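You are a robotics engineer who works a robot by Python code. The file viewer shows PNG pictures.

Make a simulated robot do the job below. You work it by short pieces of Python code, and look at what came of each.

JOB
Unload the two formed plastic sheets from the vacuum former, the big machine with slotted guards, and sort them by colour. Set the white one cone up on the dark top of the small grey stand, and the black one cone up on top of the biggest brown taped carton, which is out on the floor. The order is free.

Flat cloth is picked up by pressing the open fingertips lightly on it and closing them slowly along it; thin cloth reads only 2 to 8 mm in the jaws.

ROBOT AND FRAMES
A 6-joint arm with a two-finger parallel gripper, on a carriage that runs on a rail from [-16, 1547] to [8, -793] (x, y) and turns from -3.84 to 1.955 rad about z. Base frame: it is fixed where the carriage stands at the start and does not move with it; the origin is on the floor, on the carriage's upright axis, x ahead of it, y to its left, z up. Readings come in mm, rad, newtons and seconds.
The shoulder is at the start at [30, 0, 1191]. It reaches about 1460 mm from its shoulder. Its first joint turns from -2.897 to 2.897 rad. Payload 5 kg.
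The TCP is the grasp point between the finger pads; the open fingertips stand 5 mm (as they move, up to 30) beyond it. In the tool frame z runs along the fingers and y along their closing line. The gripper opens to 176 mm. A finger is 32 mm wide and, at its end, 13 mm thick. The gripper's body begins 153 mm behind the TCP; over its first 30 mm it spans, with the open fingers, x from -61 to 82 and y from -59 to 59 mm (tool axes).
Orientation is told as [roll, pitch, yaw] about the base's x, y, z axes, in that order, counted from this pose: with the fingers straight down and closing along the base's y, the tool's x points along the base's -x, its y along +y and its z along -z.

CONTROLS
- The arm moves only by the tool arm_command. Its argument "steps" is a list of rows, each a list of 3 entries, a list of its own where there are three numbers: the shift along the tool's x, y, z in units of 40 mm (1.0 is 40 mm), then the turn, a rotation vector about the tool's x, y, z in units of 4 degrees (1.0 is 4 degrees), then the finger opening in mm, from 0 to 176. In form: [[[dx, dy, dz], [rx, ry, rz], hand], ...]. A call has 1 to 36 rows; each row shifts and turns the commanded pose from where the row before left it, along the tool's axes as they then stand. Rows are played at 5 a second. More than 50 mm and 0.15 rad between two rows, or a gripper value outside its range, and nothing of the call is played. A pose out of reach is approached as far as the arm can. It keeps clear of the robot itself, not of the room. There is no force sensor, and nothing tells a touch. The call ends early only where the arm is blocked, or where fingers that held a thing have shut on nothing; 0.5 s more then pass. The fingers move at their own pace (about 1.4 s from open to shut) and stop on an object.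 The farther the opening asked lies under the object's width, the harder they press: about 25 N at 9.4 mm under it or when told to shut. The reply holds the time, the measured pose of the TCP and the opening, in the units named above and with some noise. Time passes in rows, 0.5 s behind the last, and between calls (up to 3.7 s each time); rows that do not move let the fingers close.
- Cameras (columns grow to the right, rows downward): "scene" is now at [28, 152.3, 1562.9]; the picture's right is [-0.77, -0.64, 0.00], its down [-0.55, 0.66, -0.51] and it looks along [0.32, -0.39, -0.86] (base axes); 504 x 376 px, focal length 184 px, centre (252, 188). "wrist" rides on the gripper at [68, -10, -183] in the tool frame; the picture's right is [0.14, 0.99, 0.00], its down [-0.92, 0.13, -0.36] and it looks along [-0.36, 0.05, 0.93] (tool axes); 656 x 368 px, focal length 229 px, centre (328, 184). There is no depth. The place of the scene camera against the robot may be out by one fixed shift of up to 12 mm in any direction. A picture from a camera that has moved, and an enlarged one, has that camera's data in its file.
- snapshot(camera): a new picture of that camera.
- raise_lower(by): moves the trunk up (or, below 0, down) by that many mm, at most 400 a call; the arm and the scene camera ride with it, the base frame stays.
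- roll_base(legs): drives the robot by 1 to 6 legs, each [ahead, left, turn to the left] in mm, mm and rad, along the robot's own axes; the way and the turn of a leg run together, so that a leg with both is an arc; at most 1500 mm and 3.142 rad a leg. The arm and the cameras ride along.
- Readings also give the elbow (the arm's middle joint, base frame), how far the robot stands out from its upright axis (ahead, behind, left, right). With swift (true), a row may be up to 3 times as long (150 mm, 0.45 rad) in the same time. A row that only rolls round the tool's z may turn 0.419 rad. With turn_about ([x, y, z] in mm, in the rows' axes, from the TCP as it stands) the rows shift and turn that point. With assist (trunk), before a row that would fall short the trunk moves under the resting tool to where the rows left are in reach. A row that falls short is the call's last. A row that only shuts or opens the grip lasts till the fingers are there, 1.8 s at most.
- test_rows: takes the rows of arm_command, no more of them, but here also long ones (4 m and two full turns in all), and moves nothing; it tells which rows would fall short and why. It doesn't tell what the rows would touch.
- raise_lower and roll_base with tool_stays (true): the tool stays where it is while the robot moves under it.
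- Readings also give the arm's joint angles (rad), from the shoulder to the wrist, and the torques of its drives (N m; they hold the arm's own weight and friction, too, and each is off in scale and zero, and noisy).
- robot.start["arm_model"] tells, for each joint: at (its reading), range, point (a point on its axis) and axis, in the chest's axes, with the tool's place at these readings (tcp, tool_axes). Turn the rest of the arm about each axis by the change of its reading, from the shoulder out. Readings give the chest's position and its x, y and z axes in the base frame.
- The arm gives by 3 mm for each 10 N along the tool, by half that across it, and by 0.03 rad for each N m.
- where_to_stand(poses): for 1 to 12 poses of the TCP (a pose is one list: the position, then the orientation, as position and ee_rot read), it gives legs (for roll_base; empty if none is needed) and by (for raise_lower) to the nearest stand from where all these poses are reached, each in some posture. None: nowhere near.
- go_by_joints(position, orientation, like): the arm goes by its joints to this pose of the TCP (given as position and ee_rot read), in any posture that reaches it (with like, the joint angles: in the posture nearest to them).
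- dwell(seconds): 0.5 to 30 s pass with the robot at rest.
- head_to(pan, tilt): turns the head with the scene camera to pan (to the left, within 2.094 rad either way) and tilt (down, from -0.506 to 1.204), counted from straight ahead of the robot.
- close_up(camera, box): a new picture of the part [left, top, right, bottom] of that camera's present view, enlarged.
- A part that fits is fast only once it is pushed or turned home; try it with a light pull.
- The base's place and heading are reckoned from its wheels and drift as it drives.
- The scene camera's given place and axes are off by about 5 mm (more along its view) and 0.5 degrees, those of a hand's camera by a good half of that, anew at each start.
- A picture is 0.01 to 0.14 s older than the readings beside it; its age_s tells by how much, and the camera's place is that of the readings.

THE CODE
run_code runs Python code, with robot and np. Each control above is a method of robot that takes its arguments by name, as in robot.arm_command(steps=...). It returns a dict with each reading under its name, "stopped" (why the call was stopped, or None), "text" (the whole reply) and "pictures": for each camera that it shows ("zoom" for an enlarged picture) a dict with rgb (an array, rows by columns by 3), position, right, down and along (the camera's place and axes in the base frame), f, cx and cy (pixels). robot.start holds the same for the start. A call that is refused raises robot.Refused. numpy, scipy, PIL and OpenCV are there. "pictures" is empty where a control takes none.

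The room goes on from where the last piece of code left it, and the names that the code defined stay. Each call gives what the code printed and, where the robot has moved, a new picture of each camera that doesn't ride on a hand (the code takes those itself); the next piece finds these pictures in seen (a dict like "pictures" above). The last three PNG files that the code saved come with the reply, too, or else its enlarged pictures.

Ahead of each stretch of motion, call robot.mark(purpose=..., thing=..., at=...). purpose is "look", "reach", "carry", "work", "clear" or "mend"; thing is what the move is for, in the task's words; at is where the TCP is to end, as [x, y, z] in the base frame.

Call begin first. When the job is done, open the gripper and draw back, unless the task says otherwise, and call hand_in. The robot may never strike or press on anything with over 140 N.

Request:
begin()

```text
The code runs in /workdir/runs/start0.
t: 0.0
position: [519.6, -577.8, 1142.6]
ee_rot: [0.002, -0.001, 0.002]
finger_gap: 176.0
joint angles: [0.869, 0.518, 0.0, 1.723, 0.0, 0.899, -0.869]
joint torques: [-0.83, -41.81, 1.32, -14.33, -0.09, 0.6, -0.19]
elbow: [260.3, -278.4, 1733.4]
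trunk travel left (down, up): [-158.0, 192.0]
robot x, y, heading: [-1.0, 3.5, 0.003]
stands out: [589.0, 247.0, 1778.0, 1024.0]
chest position: [0.4, -0.7, 1191.0]
chest axes: [[1.0, 0.0, 0.0], [0.0, 1.0, 0.0], [0.0, 0.0, 1.0]]
head pan, tilt: [-0.876, 1.038]
at 0 s; pictures: scene
```

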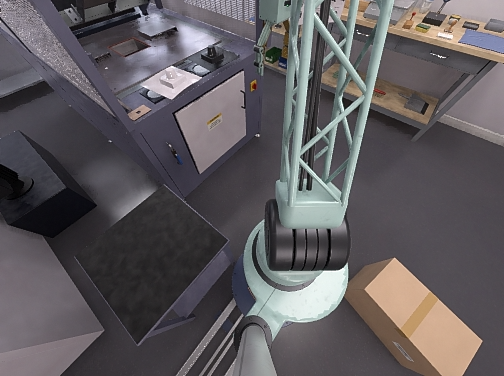

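```python
import json
s=robot.start
for k,v in s.items():
    if k!='pictures': print(k, v)
for k,p in s['pictures'].items():
    print(k,{a:b for a,b in p.items() if a!='rgb'})
from PIL import Image
def save(p,name,scale=1):
    im=Image.fromarray(np.asarray(p['rgb']).astype(np.uint8))
    if scale!=1: im=im.resize((int(im.width*scale),int(im.height*scale)),Image.LANCZOS)
    im.save(name)
r=robot.snapshot(camera='wrist'); W0=r['pictures']['wrist']; save(W0,'w0.png',2)
r=robot.close_up(camera='scene',box=[110,20,270,140]); Z0=r['pictures']['zoom']; save(Z0,'z0.png',2)
print({a:b for a,b in Z0.items() if a!='rgb'}, Z0['rgb'].shape)
print({a:b for a,b in W0.items() if a!='rgb'}, W0['rgb'].shape)
S0=s['pictures']['scene']; save(S0,'s0.png',2.5)
```

```text
stopped None
text t: 0.0
position: [519.6, -577.8, 1142.6]
ee_rot: [0.002, -0.001, 0.002]
finger_gap: 176.0
joint angles: [0.869, 0.518, 0.0, 1.723, 0.0, 0.899, -0.869]
joint torques: [-0.83, -41.81, 1.32, -14.33, -0.09, 0.6, -0.19]
elbow: [260.3, -278.4, 1733.4]
trunk travel left (down, up): [-158.0, 192.0]
robot x, y, heading: [-1.0, 3.5, 0.003]
stands out: [589.0, 247.0, 1778.0, 1024.0]
chest position: [0.4, -0.7, 1191.0]
chest axes: [[1.0, 0.0, 0.0], [0.0, 1.0, 0.0], [0.0, 0.0, 1.0]]
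head pan, tilt: [-0.876, 1.038]
t 0.0
position [519.6, -577.8, 1142.6]
ee_rot [0.002, -0.001, 0.002]
finger_gap 176.0
joint angles [0.869, 0.518, 0.0, 1.723, 0.0, 0.899, -0.869]
joint torques [-0.83, -41.81, 1.32, -14.33, -0.09, 0.6, -0.19]
elbow [260.3, -278.4, 1733.4]
trunk travel left (down, up) [-158.0, 192.0]
robot x, y, heading [-1.0, 3.5, 0.003]
stands out [589.0, 247.0, 1778.0, 1024.0]
chest position [0.4, -0.7, 1191.0]
chest axes [[1.0, 0.0, 0.0], [0.0, 1.0, 0.0], [0.0, 0.0, 1.0]]
head pan, tilt [-0.876, 1.038]
arm_model {'at': [0.86917, 0.51889, 0.0, 1.72299, -0.00017, 0.89954, -0.86917], 'range': [[-2.86234, 2.86234], [-1.46608, 2.05949], [0.0, 0.0], [0.03491, 2.56563], [-2.86234, 2.86234], [-2.00713, 2.00713], [-3.00197, 3.00197]], 'point': [[30.0, 0.0, -178.0], [30.0, 0.0, 0.0], [92.4, -73.8, 169.2], [263.2, -275.9, 541.8], [357.3, -387.3, 483.4], [519.0, -578.7, 284.5], [519.0, -578.7, 214.5]], 'axis': [[0.0, 0.0, -1.0], [0.7638, 0.6454, 0.0], [0.0, 0.0, 0.0], [0.7638, 0.6454, 0.0], [0.5054, -0.5982, -0.6219], [0.7638, 0.6455, -0.0001], [0.0, -0.0001, -1.0]], 'slides': [False, False, False, False, False, False, False], 'tcp': [519.0, -578.7, -48.5], 'tool_axes': [[-1.0, 0.0, 0.0], [0.0, 1.0, -0.0001], [0.0, -0.0001, -1.0]]}
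scene {'position': array([  28. ,  152.3, 1562.9]), 'right': array([-0.7679, -0.6405,  0.    ]), 'down': array([-0.5521,  0.6619, -0.5071]), 'along': array([ 0.3248, -0.3894, -0.8619]), 'f': 184.4, 'cx': 252.0, 'cy': 188.0, 'age_s': 0.109}
wrist {'position': array([ 450. , -586.8, 1326.2]), 'right': array([-1.386e-01,  9.903e-01,  3.000e-04]), 'down': array([0.923 , 0.1291, 0.3627]), 'along': array([ 0.3591,  0.0506, -0.9319]), 'f': 228.8, 'cx': 328.0, 'cy': 184.0, 'age_s': 0.123}
{'position': array([  28. ,  152.3, 1562.9]), 'right': array([-0.7679, -0.6405,  0.    ]), 'down': array([-0.5521,  0.6619, -0.5071]), 'along': array([ 0.3248, -0.3894, -0.8619]), 'f': 577.8, 'cx': 446.3, 'cy': 526.4, 'age_s': 0.109} (376, 504, 3)
{'position': array([ 450. , -586.8, 1326.2]), 'right': array([-1.386e-01,  9.903e-01,  3.000e-04]), 'down': array([0.923 , 0.1291, 0.3627]), 'along': array([ 0.3591,  0.0506, -0.9319]), 'f': 228.8, 'cx': 328.0, 'cy': 184.0, 'age_s': 0.123} (368, 656, 3)
at 0 s; pictures: w0.png, z0.png, s0.png
```

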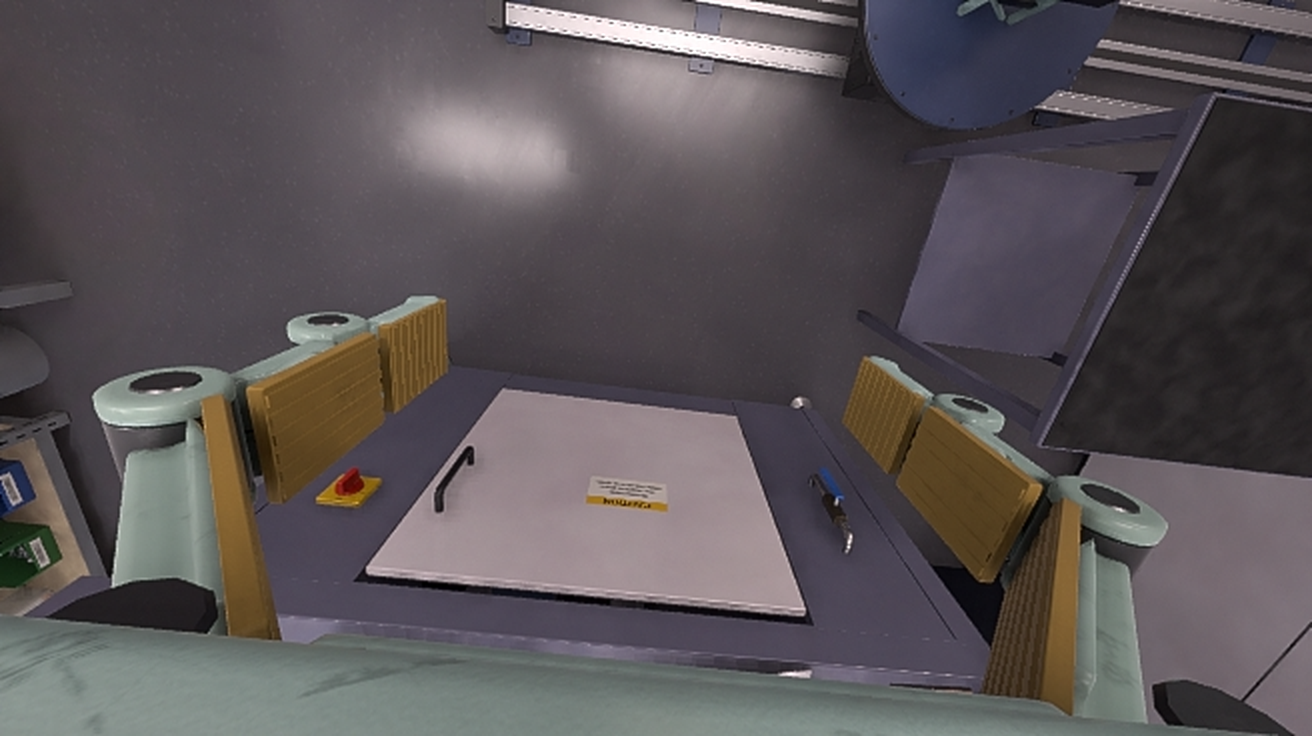

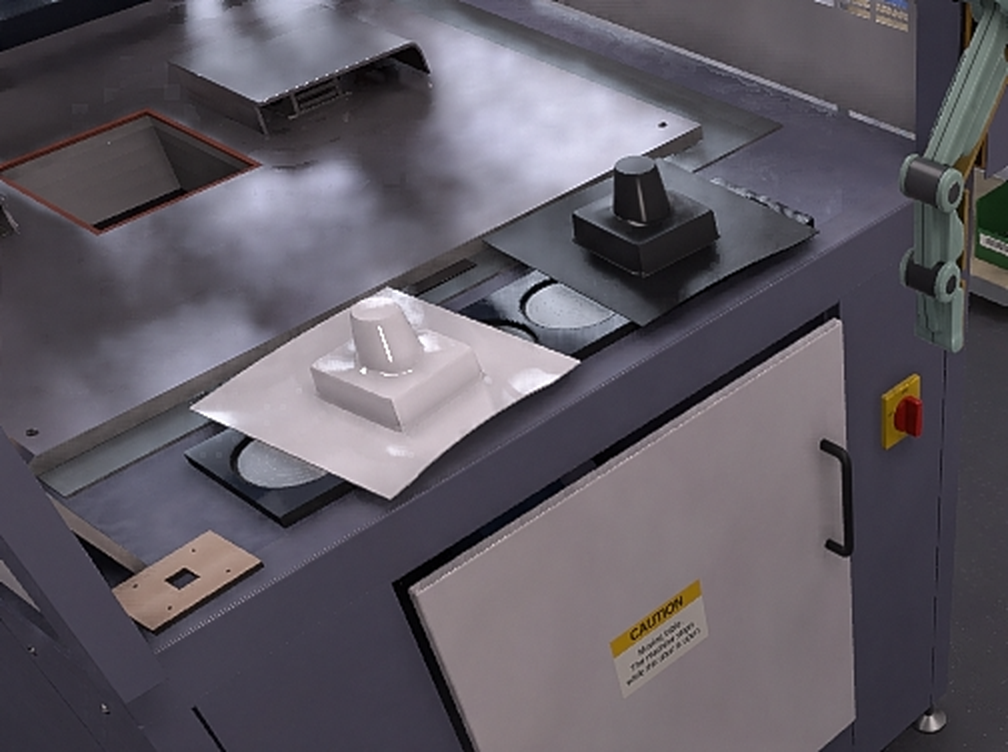

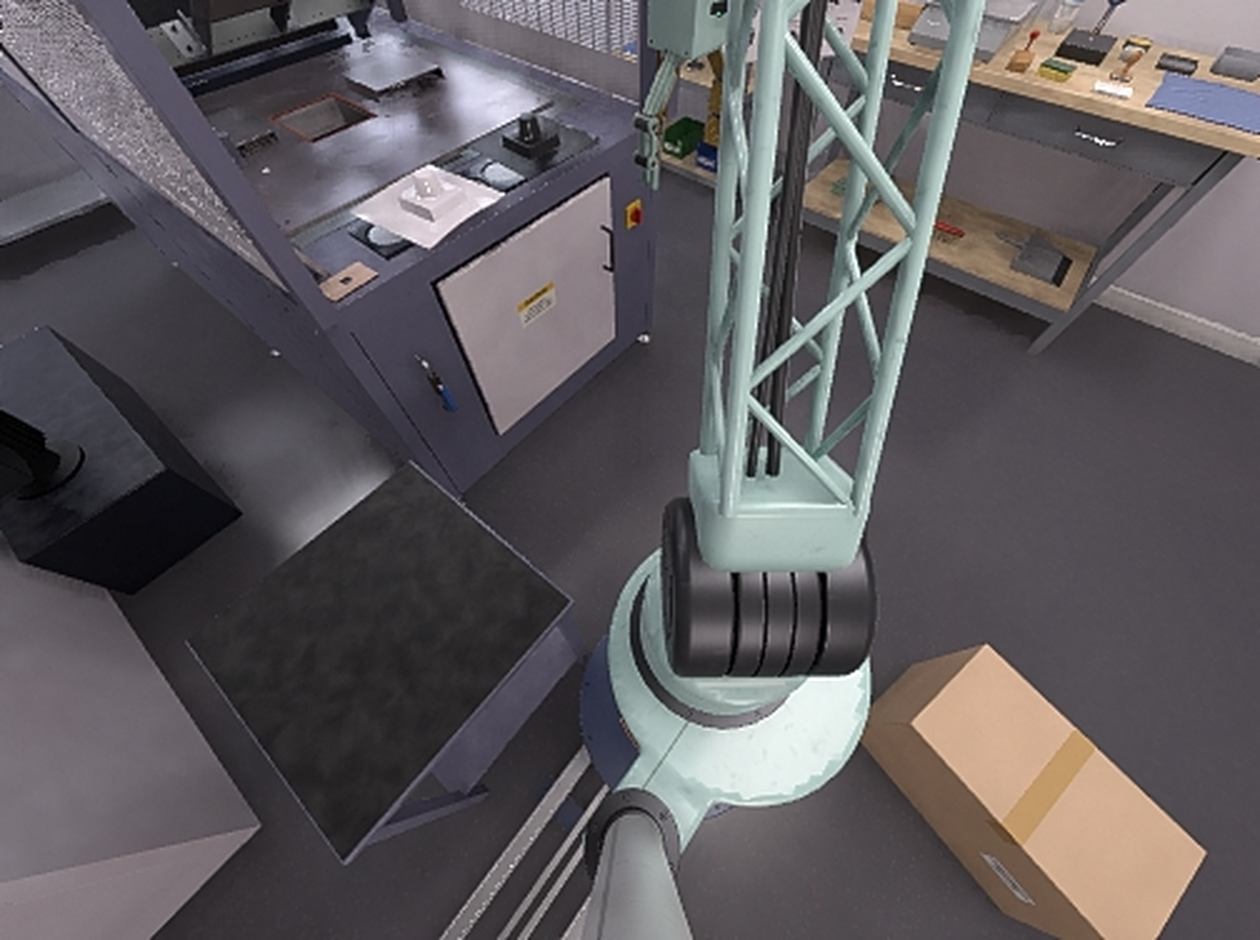

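```python
def ray(p,u,v):
    d=np.array(p['along'])+np.array(p['right'])*(u-p['cx'])/p['f']+np.array(p['down'])*(v-p['cy'])/p['f']
    return np.array(p['position'],float), d/np.linalg.norm(d)
def onz(p,u,v,z):
    o,d=ray(p,u,v); return o+d*(z-o[2])/d[2]
def proj(p,X):
    q=np.array(X,float)-p['position']; a=q@p['along']
    return np.array([p['cx']+p['f']*(q@p['right'])/a, p['cy']+p['f']*(q@p['down'])/a])
def tri(*obs):
    A=np.zeros((3,3));b=np.zeros(3);R=[]
    for p,u,v in obs:
        o,d=ray(p,u,v);M=np.eye(3)-np.outer(d,d);A+=M;b+=M@o;R.append((o,M))
    X=np.linalg.solve(A,b)
    return X.round(1),[round(float(np.linalg.norm(M@(X-o))),1) for o,M in R]
np.set_printoptions(suppress=True,precision=3)
print('stand corner near machine-front', tri((S0,572/2.5,600/2.5),(W0,1213/2,95/2)))
print('stand corner far', tri((S0,411/2.5,461/2.5),(W0,1037/2,446/2)))
print('door top left', tri((Z0,411/2,590/2),(W0,805/2,610/2)))
print('door top right', tri((Z0,838/2,319/2),(W0,367/2,572/2)))
print('switch', tri((Z0,912/2,415/2),(W0,350/2,480/2)))
print('foot',onz(S0,644/2.5,340/2.5,0),onz(W0,800/2,403/2,0))
for z in (700,750,800):
    print(z,[onz(S0,u/2.5,v/2.5,z).round() for u,v in [(572,600),(411,461),(187,643),(344,862)]])
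for z in (300,400,500):
    print(z,[onz(S0,u/2.5,v/2.5,z).round() for u,v in [(987,644),(912,724),(1206,852)]])
print(onz(S0,1003/2.5,912/2.5,0),onz(S0,918/2.5,662/2.5,0))
for z in (900,950,1000,1050):
    print(z,onz(Z0,376/2,311/2,z),onz(Z0,634/2,164/2,z))
```

```text
stand corner near machine-front (array([255. ,  48.6, 707.1]), [0.8, 0.8])
stand corner far (array([735.5,  53.7, 704.2]), [1.3, 1.3])
door top left (array([1001.1, -284. ,  820.2]), [1.8, 1.8])
door top right (array([1018. , -930.3,  814. ]), [1.7, 1.7])
switch (array([  999.8, -1056. ,   643.9]), [1.3, 1.3])
foot [ 1021.894 -1142.335    -0.   ] [1016.355  -40.944    0.   ]
700 [array([256.,  47., 700.]), array([737.,  53., 700.]), array([730., 541., 700.]), array([249., 533., 700.])]
750 [array([243.,  53., 750.]), array([696.,  59., 750.]), array([689., 519., 750.]), array([237., 511., 750.])]
800 [array([230.,  60., 800.]), array([655.,  65., 800.]), array([648., 496., 800.]), array([224., 489., 800.])]
300 [array([-545., -610.,  300.]), array([-469., -309.,  300.]), array([-1048.,  -479.,   300.])]
400 [array([-500., -549.,  400.]), array([-430., -272.,  400.]), array([-963., -429.,  400.])]
500 [array([-455., -489.,  500.]), array([-390., -236.,  500.]), array([-877., -379.,  500.])]
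[-929.45  -164.216    0.   ] [-532.54  -596.113    0.   ]
900 [1291.658 -500.184  900.   ] [1322.22  -908.549  900.   ]
950 [1196.345 -450.97   950.   ] [1224.602 -828.534  950.   ]
1000 [1101.032 -401.756 1000.   ] [1126.984 -748.518 1000.   ]
1050 [1005.719 -352.541 1050.   ] [1029.366 -668.502 1050.   ]
at 0 s; pictures: none, as the robot has not moved
```

```python
robot.mark(purpose='look',thing='brown taped cartons',at=[519.6,-577.8,1142.6])
r=robot.head_to(pan=-2.094,tilt=0.7); print(r['text'], r['pictures'].keys())
S1=robot.snapshot(camera='scene')['pictures']['scene']; save(S1,'s1.png',2.5)
print({a:b for a,b in S1.items() if a!='rgb'})
```

```text
t: 1.8
position: [519.6, -577.8, 1142.6]
ee_rot: [0.002, -0.001, 0.002]
finger_gap: 176.0
joint angles: [0.869, 0.518, 0.0, 1.723, 0.0, 0.899, -0.869]
joint torques: [-0.78, -42.36, 0.84, -13.92, -0.07, 0.66, -0.22]
elbow: [260.3, -278.4, 1733.4]
trunk travel left (down, up): [-158.0, 192.0]
robot x, y, heading: [-1.0, 3.5, 0.003]
stands out: [589.0, 247.0, 1778.0, 1024.0]
chest position: [0.4, -0.7, 1191.0]
chest axes: [[1.0, 0.0, 0.0], [0.0, 1.0, 0.0], [0.0, 0.0, 1.0]]
head pan, tilt: [-2.093, 0.7] dict_keys([])
{'position': array([ -68.3,  126. , 1592.4]), 'right': array([-0.867,  0.498,  0.   ]), 'down': array([ 0.321,  0.558, -0.765]), 'along': array([-0.381, -0.663, -0.644]), 'f': 184.4, 'cx': 252.0, 'cy': 188.0, 'age_s': 0.121}
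at 2 s; pictures: scene, s1.png
```

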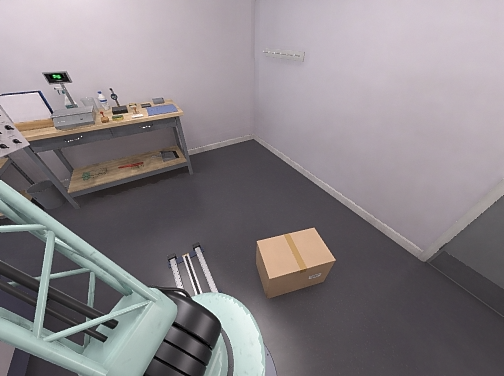

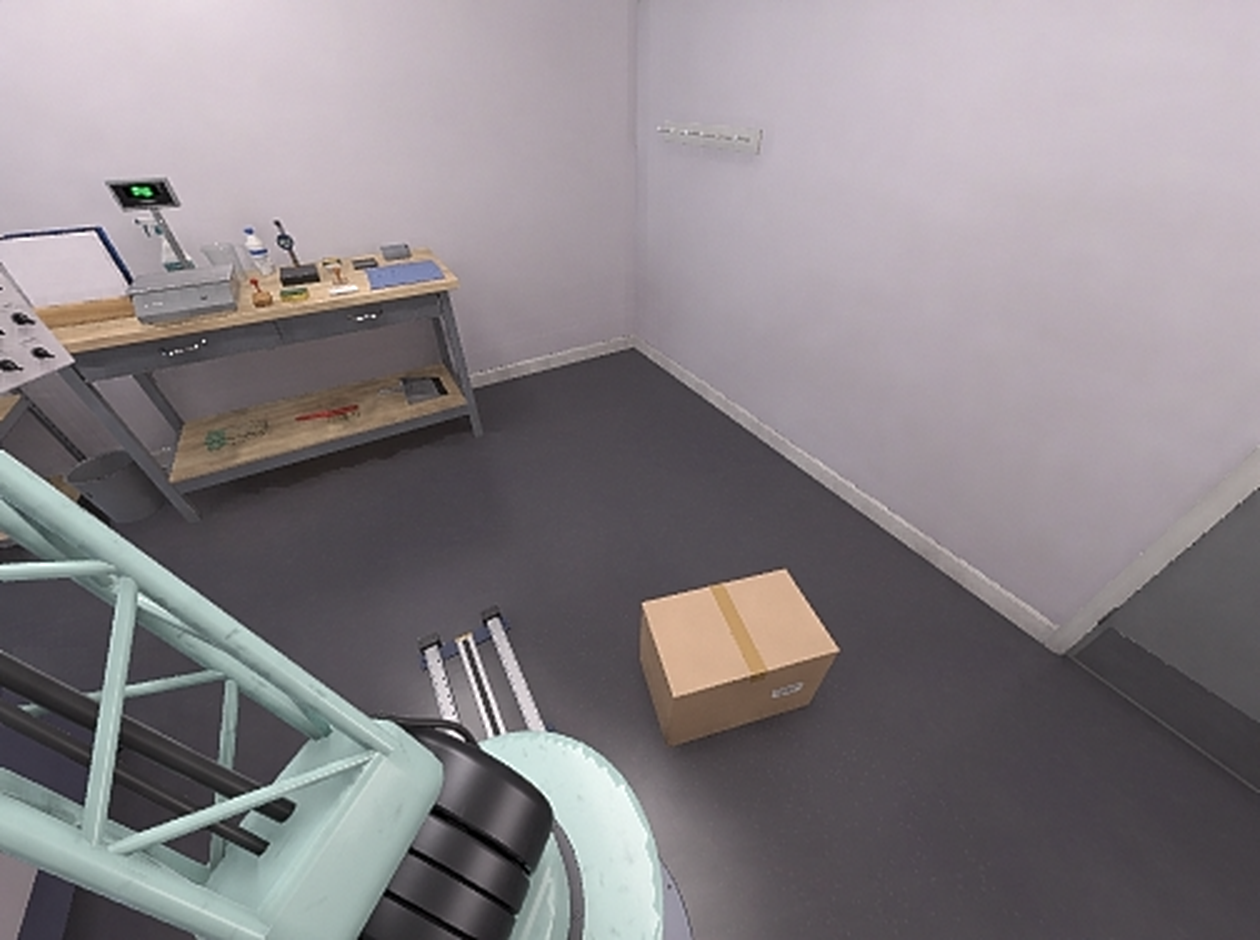

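```python
Z1=robot.close_up(camera='scene',box=[240,218,352,302])['pictures']['zoom']; save(Z1,'z1.png',2)
r=robot.head_to(pan=1.75,tilt=0.55)
S2=robot.snapshot(camera='scene')['pictures']['scene']; save(S2,'s2.png',2.5)
print({a:b for a,b in S2.items() if a!='rgb'})
```

```text
{'position': array([ -38.6,  311.3, 1607.2]), 'right': array([0.984, 0.18 , 0.   ]), 'down': array([ 0.094, -0.515, -0.852]), 'along': array([-0.153,  0.838, -0.524]), 'f': 184.4, 'cx': 252.0, 'cy': 188.0, 'age_s': 0.119}
at 5 s; pictures: scene, z1.png, s2.png
```

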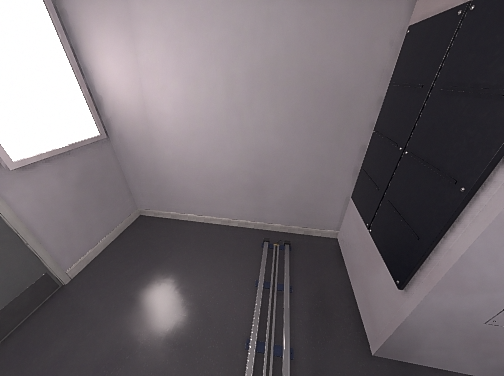

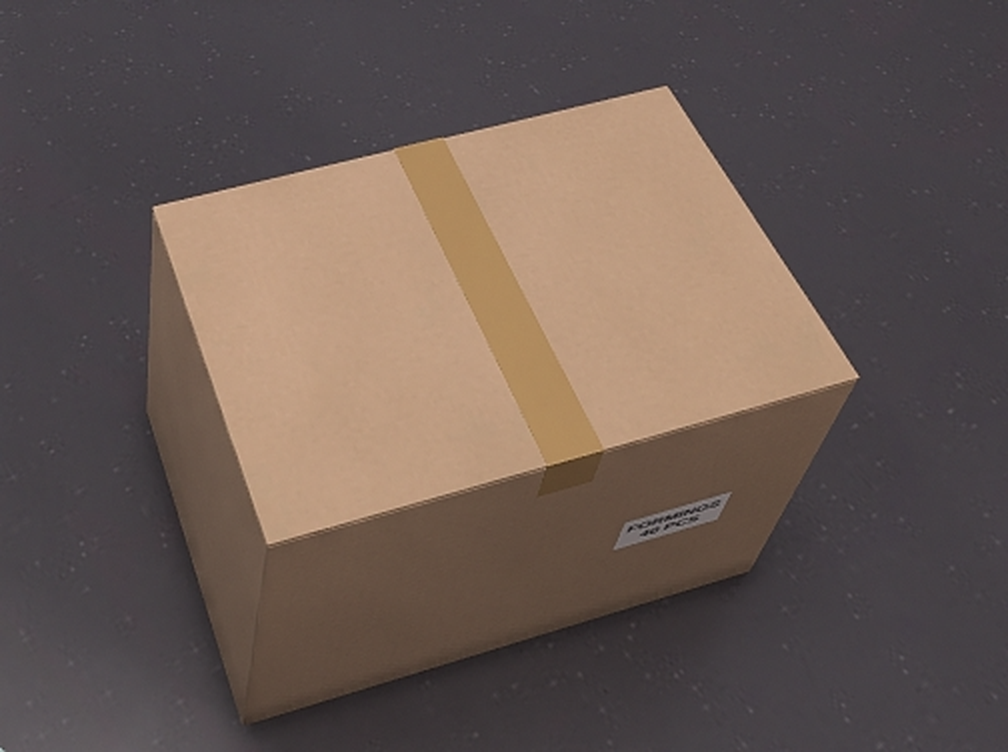

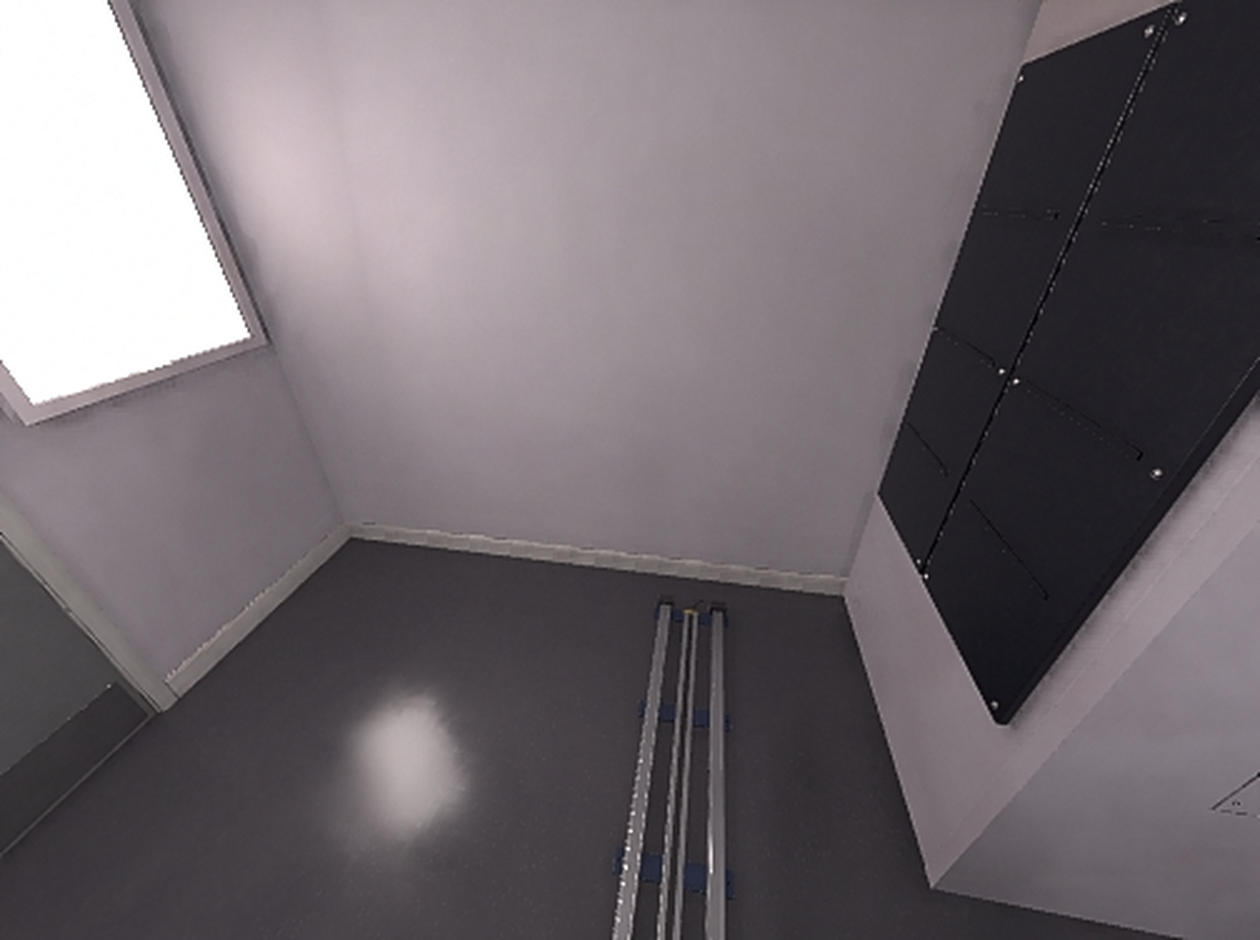

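```python
robot.mark(purpose='look',thing='vacuum former and the two sheets',at=[519.6,-577.8,1142.6])
r=robot.head_to(pan=-0.35,tilt=0.3)
S3=robot.snapshot(camera='scene')['pictures']['scene']; save(S3,'s3.png',2.5)
print({a:b for a,b in S3.items() if a!='rgb'})
print(proj(S3,[1101,-402,960]),proj(S3,[1127,-748,960]))
for a in [(245,724),(750,571),(147,412)]: print(onz(Z1,a[0]/2,a[1]/2,0))
for z in (330,350,370):
    print(z,[onz(Z1,u/2,v/2,z).round() for u,v in [(268,544),(858,376),(154,207),(667,86)]])
print('cab corner',onz(S2,931/2.5,887/2.5,0),onz(S2,845/2.5,596/2.5,0),onz(S0,261/2.5,826/2.5,0))
```

```text
{'position': array([  81.6,  172.7, 1633.7]), 'right': array([-0.344, -0.939,  0.   ]), 'down': array([-0.279,  0.102, -0.955]), 'along': array([ 0.897, -0.329, -0.297]), 'f': 184.4, 'cx': 252.0, 'cy': 188.0, 'age_s': 0.121}
[278.709 230.536] [316.624 221.036]
[-442.546 -288.429    0.   ]
[-922.878 -161.578    0.   ]
[-514.191 -575.092    0.   ]
330 [array([-447., -296.,  330.]), array([-937., -168.,  330.]), array([-524., -589.,  330.]), array([-1013.,  -461.,   330.])]
350 [array([-441., -289.,  350.]), array([-924., -164.,  350.]), array([-517., -578.,  350.]), array([-998., -451.,  350.])]
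370 [array([-435., -283.,  370.]), array([-910., -159.,  370.]), array([-510., -566.,  370.]), array([-983., -442.,  370.])]
cab corner [674.46  918.614   0.   ] [ 664.881 1969.668   -0.   ] [667.751 943.313  -0.   ]
at 8 s; pictures: scene, s3.png
```

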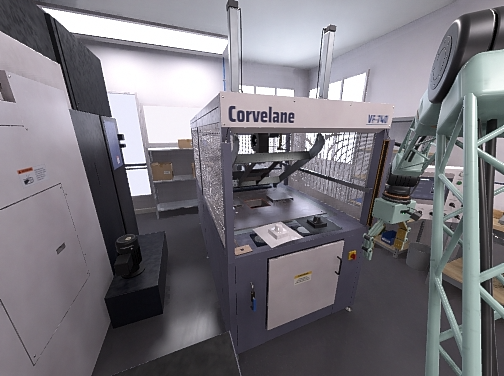

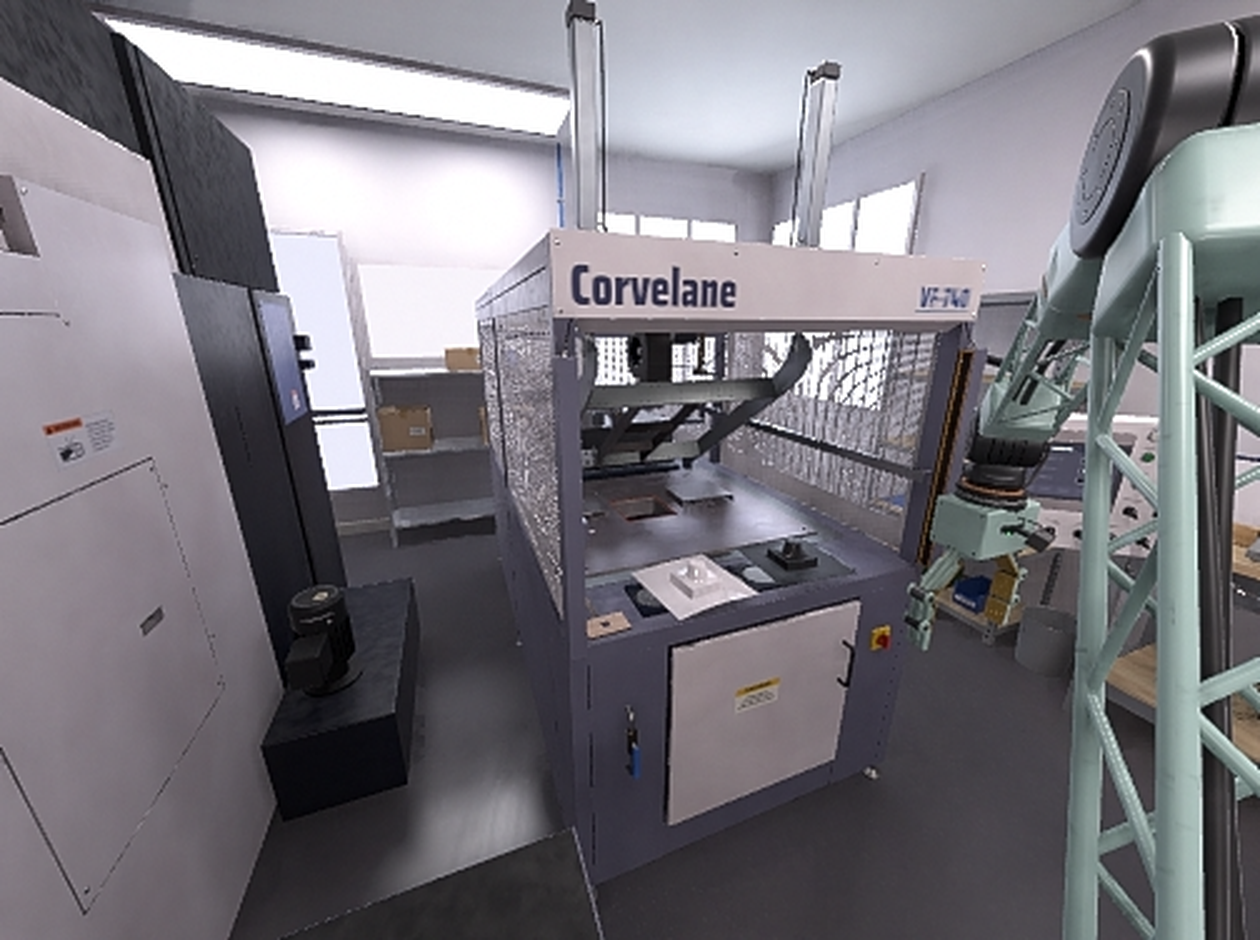

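```python
Z3=robot.close_up(camera='scene',box=[248,200,344,272])['pictures']['zoom']; save(Z3,'z3.png',2.5)
Z3b=robot.close_up(camera='scene',box=[210,85,410,235])['pictures']['zoom']; save(Z3b,'z3b.png',2.5)
Z3c=robot.close_up(camera='scene',box=[340,160,480,265])['pictures']['zoom']; save(Z3c,'z3c.png',2.5)
def onx(p,u,v,x):
    o,d=ray(p,u,v); return o+d*(x-o[0])/d[0]
print(onx(S3,553/2.5,318/2.5,1000),onx(S3,979/2.5,318/2.5,1020),onx(S3,585/2.5,645/2.5,1000),onx(S3,905/2.5,565/2.5,1020))
```

```text
[1000.      -7.771 1649.546] [ 1020.    -1210.773  1656.966] [1000.     -48.202  899.239] [ 1020.    -1111.987   902.957]
at 8 s; pictures: z3.png, z3b.png, z3c.png
```

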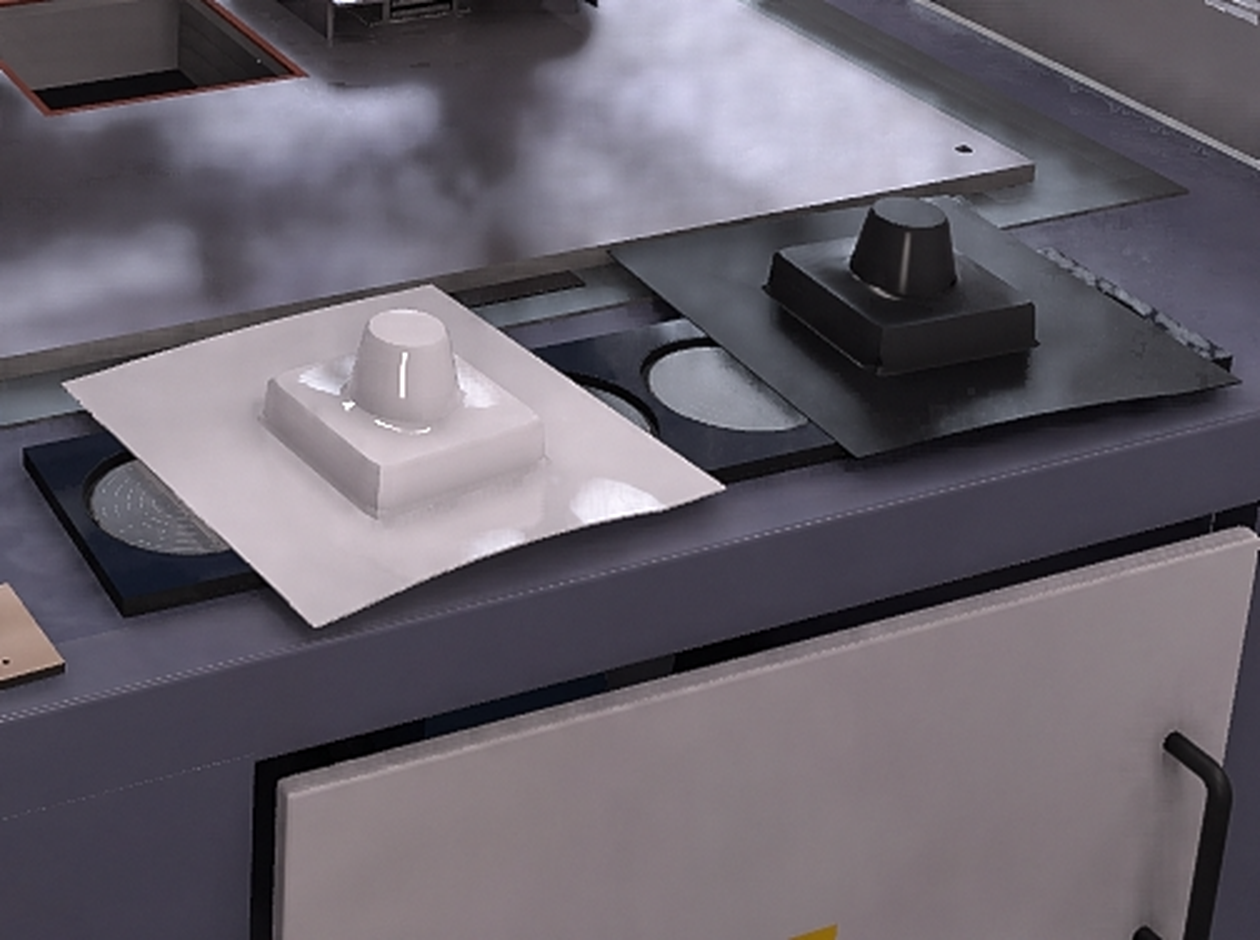

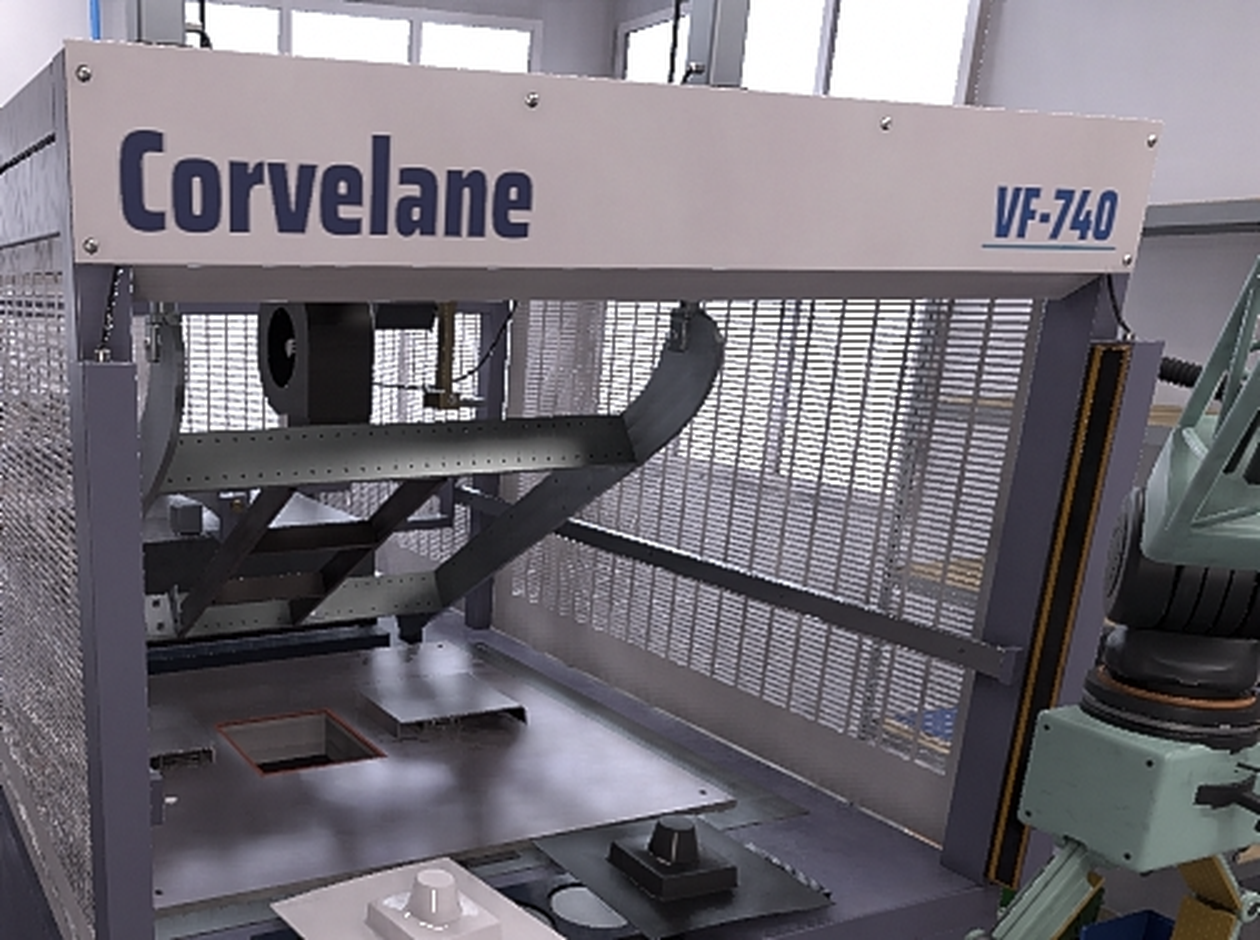

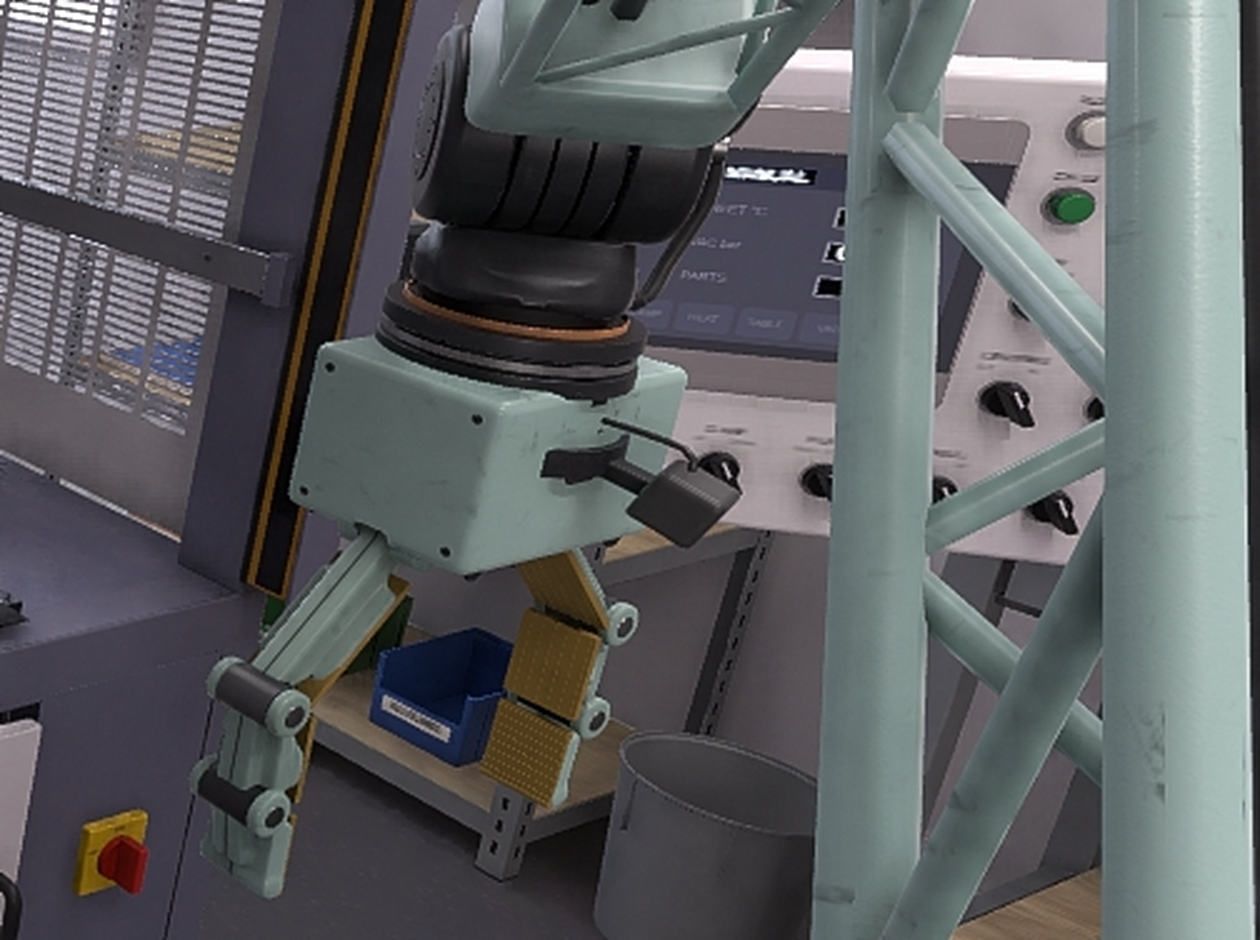

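```python
pairs={'w cone top':((376,311),(405,329)),'w near-left':((391,498),(316,627)),'w near-right':((580,362),(725,488)),'w far-left':((190,407),(62,384)),'w far-right':((390,288),(432,285)),
'w boss top nl':((393,399),(381,464)),'w boss bot nl':((403,429),(378,517)),'w boss top fl':((311,366),(270,380)),'w boss top nr':((472,346),(541,417)),
'b cone top':((634,164),(909,213)),'b near-left':((642,326),(858,458)),'b near-right':((819,232),(1241,381)),'b far-left':((484,237),(608,252)),
'b boss top nl':((640,246),(881,324)),'b boss bot nl':((641,277),(877,374)),'b boss top fl':((573,214),(777,251)),'b boss top nr':((714,208),(1032,303)),
'tray nl':((283,517),(124,601)),'tray fl':((185,451),(24,447)),'hole':((662,125),(964,149)),'door tl':((411,590),(279,779))}
for k,(a,b) in pairs.items():
    print(k,tri((Z0,a[0]/2,a[1]/2),(Z3,b[0]/2.5,b[1]/2.5)))
for z in (915,925):
  for k in pairs:
    if 'near' in k or 'far' in k or 'bot' in k:
        a,b=pairs[k]; print(z,k,onz(Z3,b[0]/2.5,b[1]/2.5,z).round(),onz(Z0,a[0]/2,a[1]/2,z).round())
```

```text
w cone top (array([1126.7, -415. ,  986.5]), [0.1, 0.1])
w near-left (array([ 965. , -283.5,  935.2]), [0.2, 0.2])
w near-right (array([1010.3, -545.5,  926.9]), [1.0, 1.0])
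w far-left (array([1208.3, -244.4,  942.3]), [0.1, 0.1])
w far-right (array([1275.6, -516.3,  921.8]), [0.0, 0.0])
w boss top nl (array([1061.3, -367.3,  950. ]), [0.4, 0.4])
w boss bot nl (array([1028.8, -349.4,  942.1]), [0.0, 0.0])
w boss top fl (array([1133.7, -337.4,  966.6]), [0.1, 0.1])
w boss top nr (array([1068.1, -467.4,  953.7]), [0.1, 0.1])
b cone top (array([1125. , -747.5, 1001.2]), [0.6, 0.6])
b near-left (array([1007.2, -627.7,  929.3]), [1.3, 1.3])
b near-right (array([1019.5, -909.4,  913.7]), [1.4, 1.4])
b far-left (array([1247.5, -625.9,  939.4]), [1.1, 1.1])
b boss top nl (array([1139. , -748.5,  920.5]), [0.6, 0.6])
b boss bot nl (array([1077.3, -694.3,  929.3]), [2.0, 2.0])
b boss top fl (array([1199.2, -713.9,  946.6]), [1.1, 1.1])
b boss top nr (array([1094.8, -821.8,  944.1]), [0.9, 0.9])
tray nl (array([1022.9, -208.8,  930.2]), [0.7, 0.7])
tray fl (array([1163.7, -206.2,  935.6]), [0.3, 0.3])
hole (array([1319.4, -960.3,  925.8]), [1.0, 1.0])
door tl (array([ 991.5, -279.4,  830. ]), [0.5, 0.5])
915 w near-left [ 991. -297.  915.] [ 995. -297.  915.]
915 w near-right [1026. -559.  915.] [1028. -557.  915.]
915 w far-left [1253. -261.  915.] [1260. -262.  915.]
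915 w far-right [1287. -523.  915.] [1289. -523.  915.]
915 w boss bot nl [1066. -370.  915.] [1072. -371.  915.]
915 b near-left [1026. -646.  915.] [1029. -643.  915.]
915 b near-right [1018. -910.  915.] [1017. -905.  915.]
915 b far-left [1288. -652.  915.] [1296. -658.  915.]
915 b boss bot nl [1098. -715.  915.] [1100. -710.  915.]
925 w near-left [ 978. -290.  925.] [ 980. -290.  925.]
925 w near-right [1013. -549.  925.] [1013. -546.  925.]
925 w far-left [1236. -255.  925.] [1241. -256.  925.]
925 w far-right [1270. -513.  925.] [1269. -513.  925.]
925 w boss bot nl [1052. -362.  925.] [1056. -363.  925.]
925 b near-left [1013. -634.  925.] [1013. -631.  925.]
925 b near-right [1005. -895.  925.] [1002. -889.  925.]
925 b far-left [1271. -641.  925.] [1276. -645.  925.]
925 b boss bot nl [1084. -703.  925.] [1083. -697.  925.]
at 8 s; pictures: none, as the robot has not moved
```

```python
robot.mark(purpose='reach',thing='white formed plastic sheet',at=[519.6,-577.8,1142.6])
r=robot.roll_base(legs=[[4,-600,0]],tool_stays=True); print(r['text'])
R=r
S4=robot.snapshot(camera='scene')['pictures']['scene']
def zoom_at(cam,X,w,P=None):
    P=P or robot.snapshot(camera=cam)['pictures'][cam]
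    H,Wd=P['rgb'].shape[:2]; u,v=proj(P,X); h=w*H/Wd
    l=int(np.clip(u-w/2,0,Wd-w)); t=int(np.clip(v-h/2,0,H-h))
    return robot.close_up(camera=cam,box=[l,t,int(l+w),int(round(t+h))])['pictures']['zoom']
Z4=zoom_at('scene',[1135,-415,940],84,S4); save(Z4,'z4.png',2.5)
save(S4,'s4.png',2.5)
```

```text
t: 20.3
position: [518.4, -582.7, 1142.2]
ee_rot: [0.0, 0.001, -0.008]
finger_gap: 176.0
joint angles: [-0.045, 0.182, 0.0, 2.307, -0.002, 0.653, 0.045]
joint torques: [-0.67, -24.93, 0.9, -11.96, -0.07, 0.69, -0.2]
elbow: [195.0, -594.8, 1822.2]
trunk travel left (down, up): [-158.0, 192.0]
robot x, y, heading: [3.1, -601.5, -0.005]
stands out: [574.0, 247.0, 2380.0, 424.0]
chest position: [4.7, -601.1, 1191.6]
chest axes: [[1.0, -0.0072, -0.0001], [0.0072, 1.0, -0.0001], [0.0001, 0.0001, 1.0]]
head pan, tilt: [-0.351, 0.302]
at 20 s; pictures: scene, z4.png, s4.png
```

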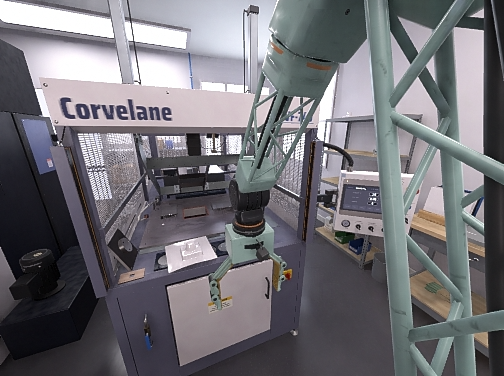

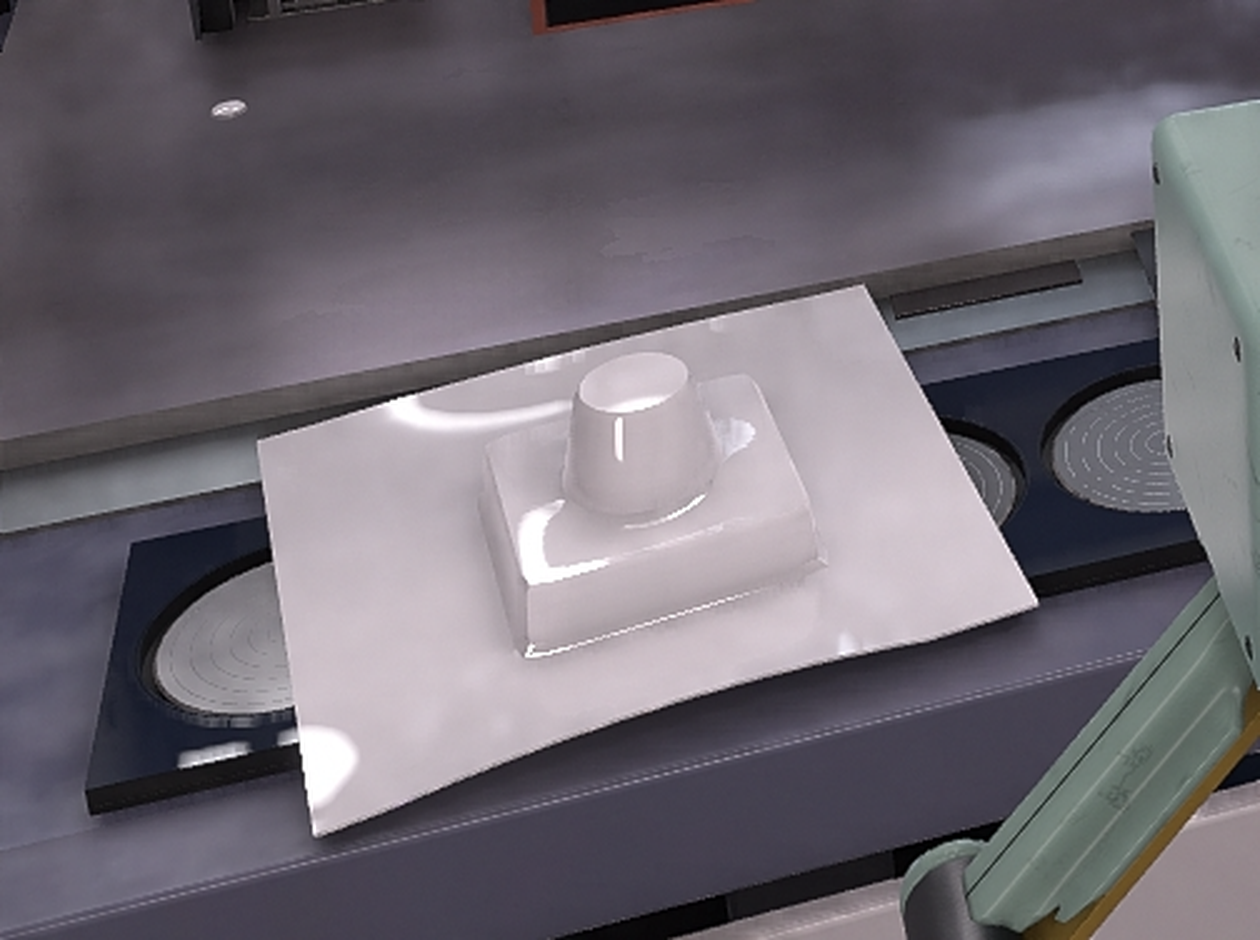

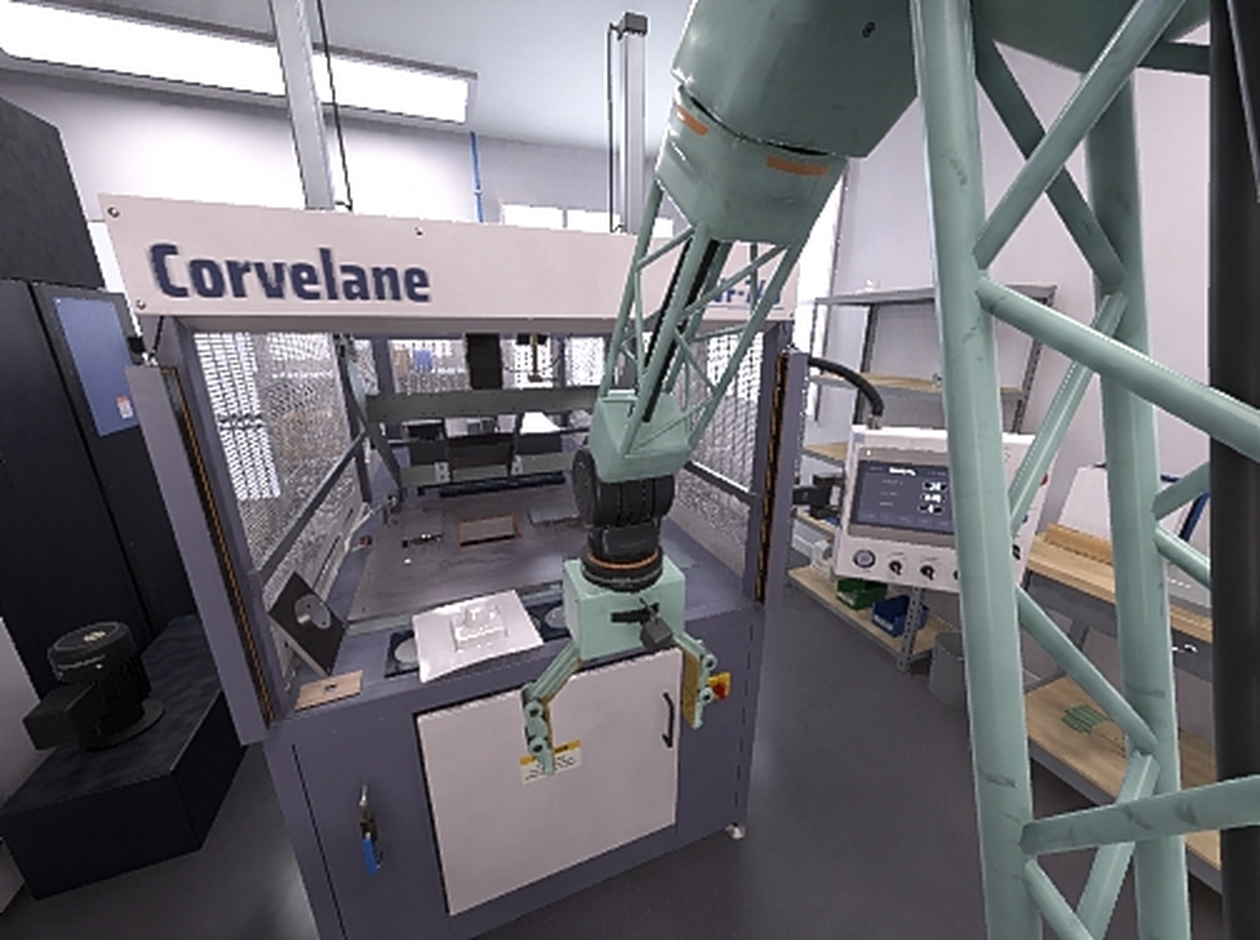

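```python
p4={'w cone top':(634,382),'w near-left':(316,836),'w near-right':(1039,603),'w far-left':(258,441),'w far-right':(863,285),'w boss top nl':(527,586),'w boss bot nl':(527,657),'w boss top fl':(484,446),'w boss top nr':(811,503),'tray nl':(86,791),'tray fl':(132,543)}
for k,c in p4.items():
    a,b=pairs[k]
    print(k,tri((Z4,c[0]/2.5,c[1]/2.5),(Z3,b[0]/2.5,b[1]/2.5)),tri((Z4,c[0]/2.5,c[1]/2.5),(Z0,a[0]/2,a[1]/2)))
T=lambda a,b,A=S3,B=S4:tri((A,a[0]/2.5,a[1]/2.5),(B,b[0]/2.5,b[1]/2.5))
print('header bl',T((76,263),(134,314),Z3b),'br',T((1131,272),(794,320),Z3b))
print('curtain top L',T((82,364),(127,368),Z3b),'R',T((1163,343),(808,354),Z3b))
print('clamp hook L',T((155,345),(343,352),Z3b))
print('panel knob',T((720,470),(896,567),Z3c),T((822,482),(928,573),Z3c))
print('foot',T((871,774),(736,832)))
d=np.linalg.norm(np.array([1130,-415,985])-Z4['position']); a=(np.array([1130,-415,985])-Z4['position'])@Z4['along']
for (u1,v1,u2,v2,z) in [(579,396,689,369,985),(563,497,717,458,945)]:
    A=onz(Z4,u1/2.5,v1/2.5,z);B=onz(Z4,u2/2.5,v2/2.5,z);print(A,B,np.linalg.norm(A-B))
```

```text
w cone top (array([1133.1, -418.5,  982.5]), [0.0, 0.0]) (array([1133.1, -418.5,  982.8]), [0.3, 0.3])
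w near-left (array([ 991.4, -297.4,  914. ]), [0.3, 0.3]) (array([ 992.9, -297. ,  914.5]), [1.7, 1.7])
w near-right (array([1028.8, -561. ,  912.8]), [0.2, 0.2]) (array([1033.3, -561.4,  910.4]), [1.1, 1.1])
w far-left (array([1254.9, -261.5,  913.5]), [0.1, 0.1]) (array([1256. , -261.2,  915. ]), [2.0, 2.0])
w far-right (array([1289.7, -524.4,  913.3]), [0.1, 0.1]) (array([1290.1, -524.3,  913.7]), [0.6, 0.6])
w boss top nl (array([1068.8, -372.2,  943.8]), [0.9, 0.9]) (array([1070.2, -371.9,  943.1]), [1.2, 1.2])
w boss bot nl (array([1064. , -369.2,  915.4]), [0.8, 0.8]) (array([1065.1, -368.8,  916.7]), [2.5, 2.5])
w boss top fl (array([1173.7, -356.7,  940.9]), [0.2, 0.2]) (array([1174.6, -356.4,  942.4]), [2.0, 2.0])
w boss top nr (array([1088.4, -480.8,  939.5]), [0.3, 0.3]) (array([1089.5, -480.6,  939.8]), [1.2, 1.2])
tray nl (array([1046.6, -217.7,  912.3]), [0.0, 0.0]) (array([1045.2, -218. ,  914.8]), [1.2, 1.2])
tray fl (array([1197.3, -217.7,  913.3]), [0.5, 0.5]) (array([1197.2, -217.6,  915.1]), [1.9, 1.9])
header bl (array([ 990.9,   -8. , 1650.7]), [0.3, 0.3]) br (array([ 1008.6, -1179.9,  1648.7]), [0.0, 0.0])
curtain top L (array([ 951.5,   -1.1, 1578.7]), [0.2, 0.2]) R (array([  969.7, -1197.2,  1574.1]), [0.4, 0.4])
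clamp hook L (array([1418.4, -180.3, 1571.9]), [2.9, 2.9])
panel knob (array([  822.7, -1417.5,  1057.8]), [0.7, 0.7]) (array([  781. , -1475. ,  1053.9]), [2.8, 2.8])
foot (array([ 1031.5, -1170.1,   -21. ]), [1.5, 1.5])
[1126.554 -397.277  985.   ] [1130.719 -440.146  985.   ] 43.070134576289895
[1119.13  -386.926  945.   ] [1124.304 -447.235  945.   ] 60.53083476390796
at 20 s; pictures: none, as the robot has not moved
```

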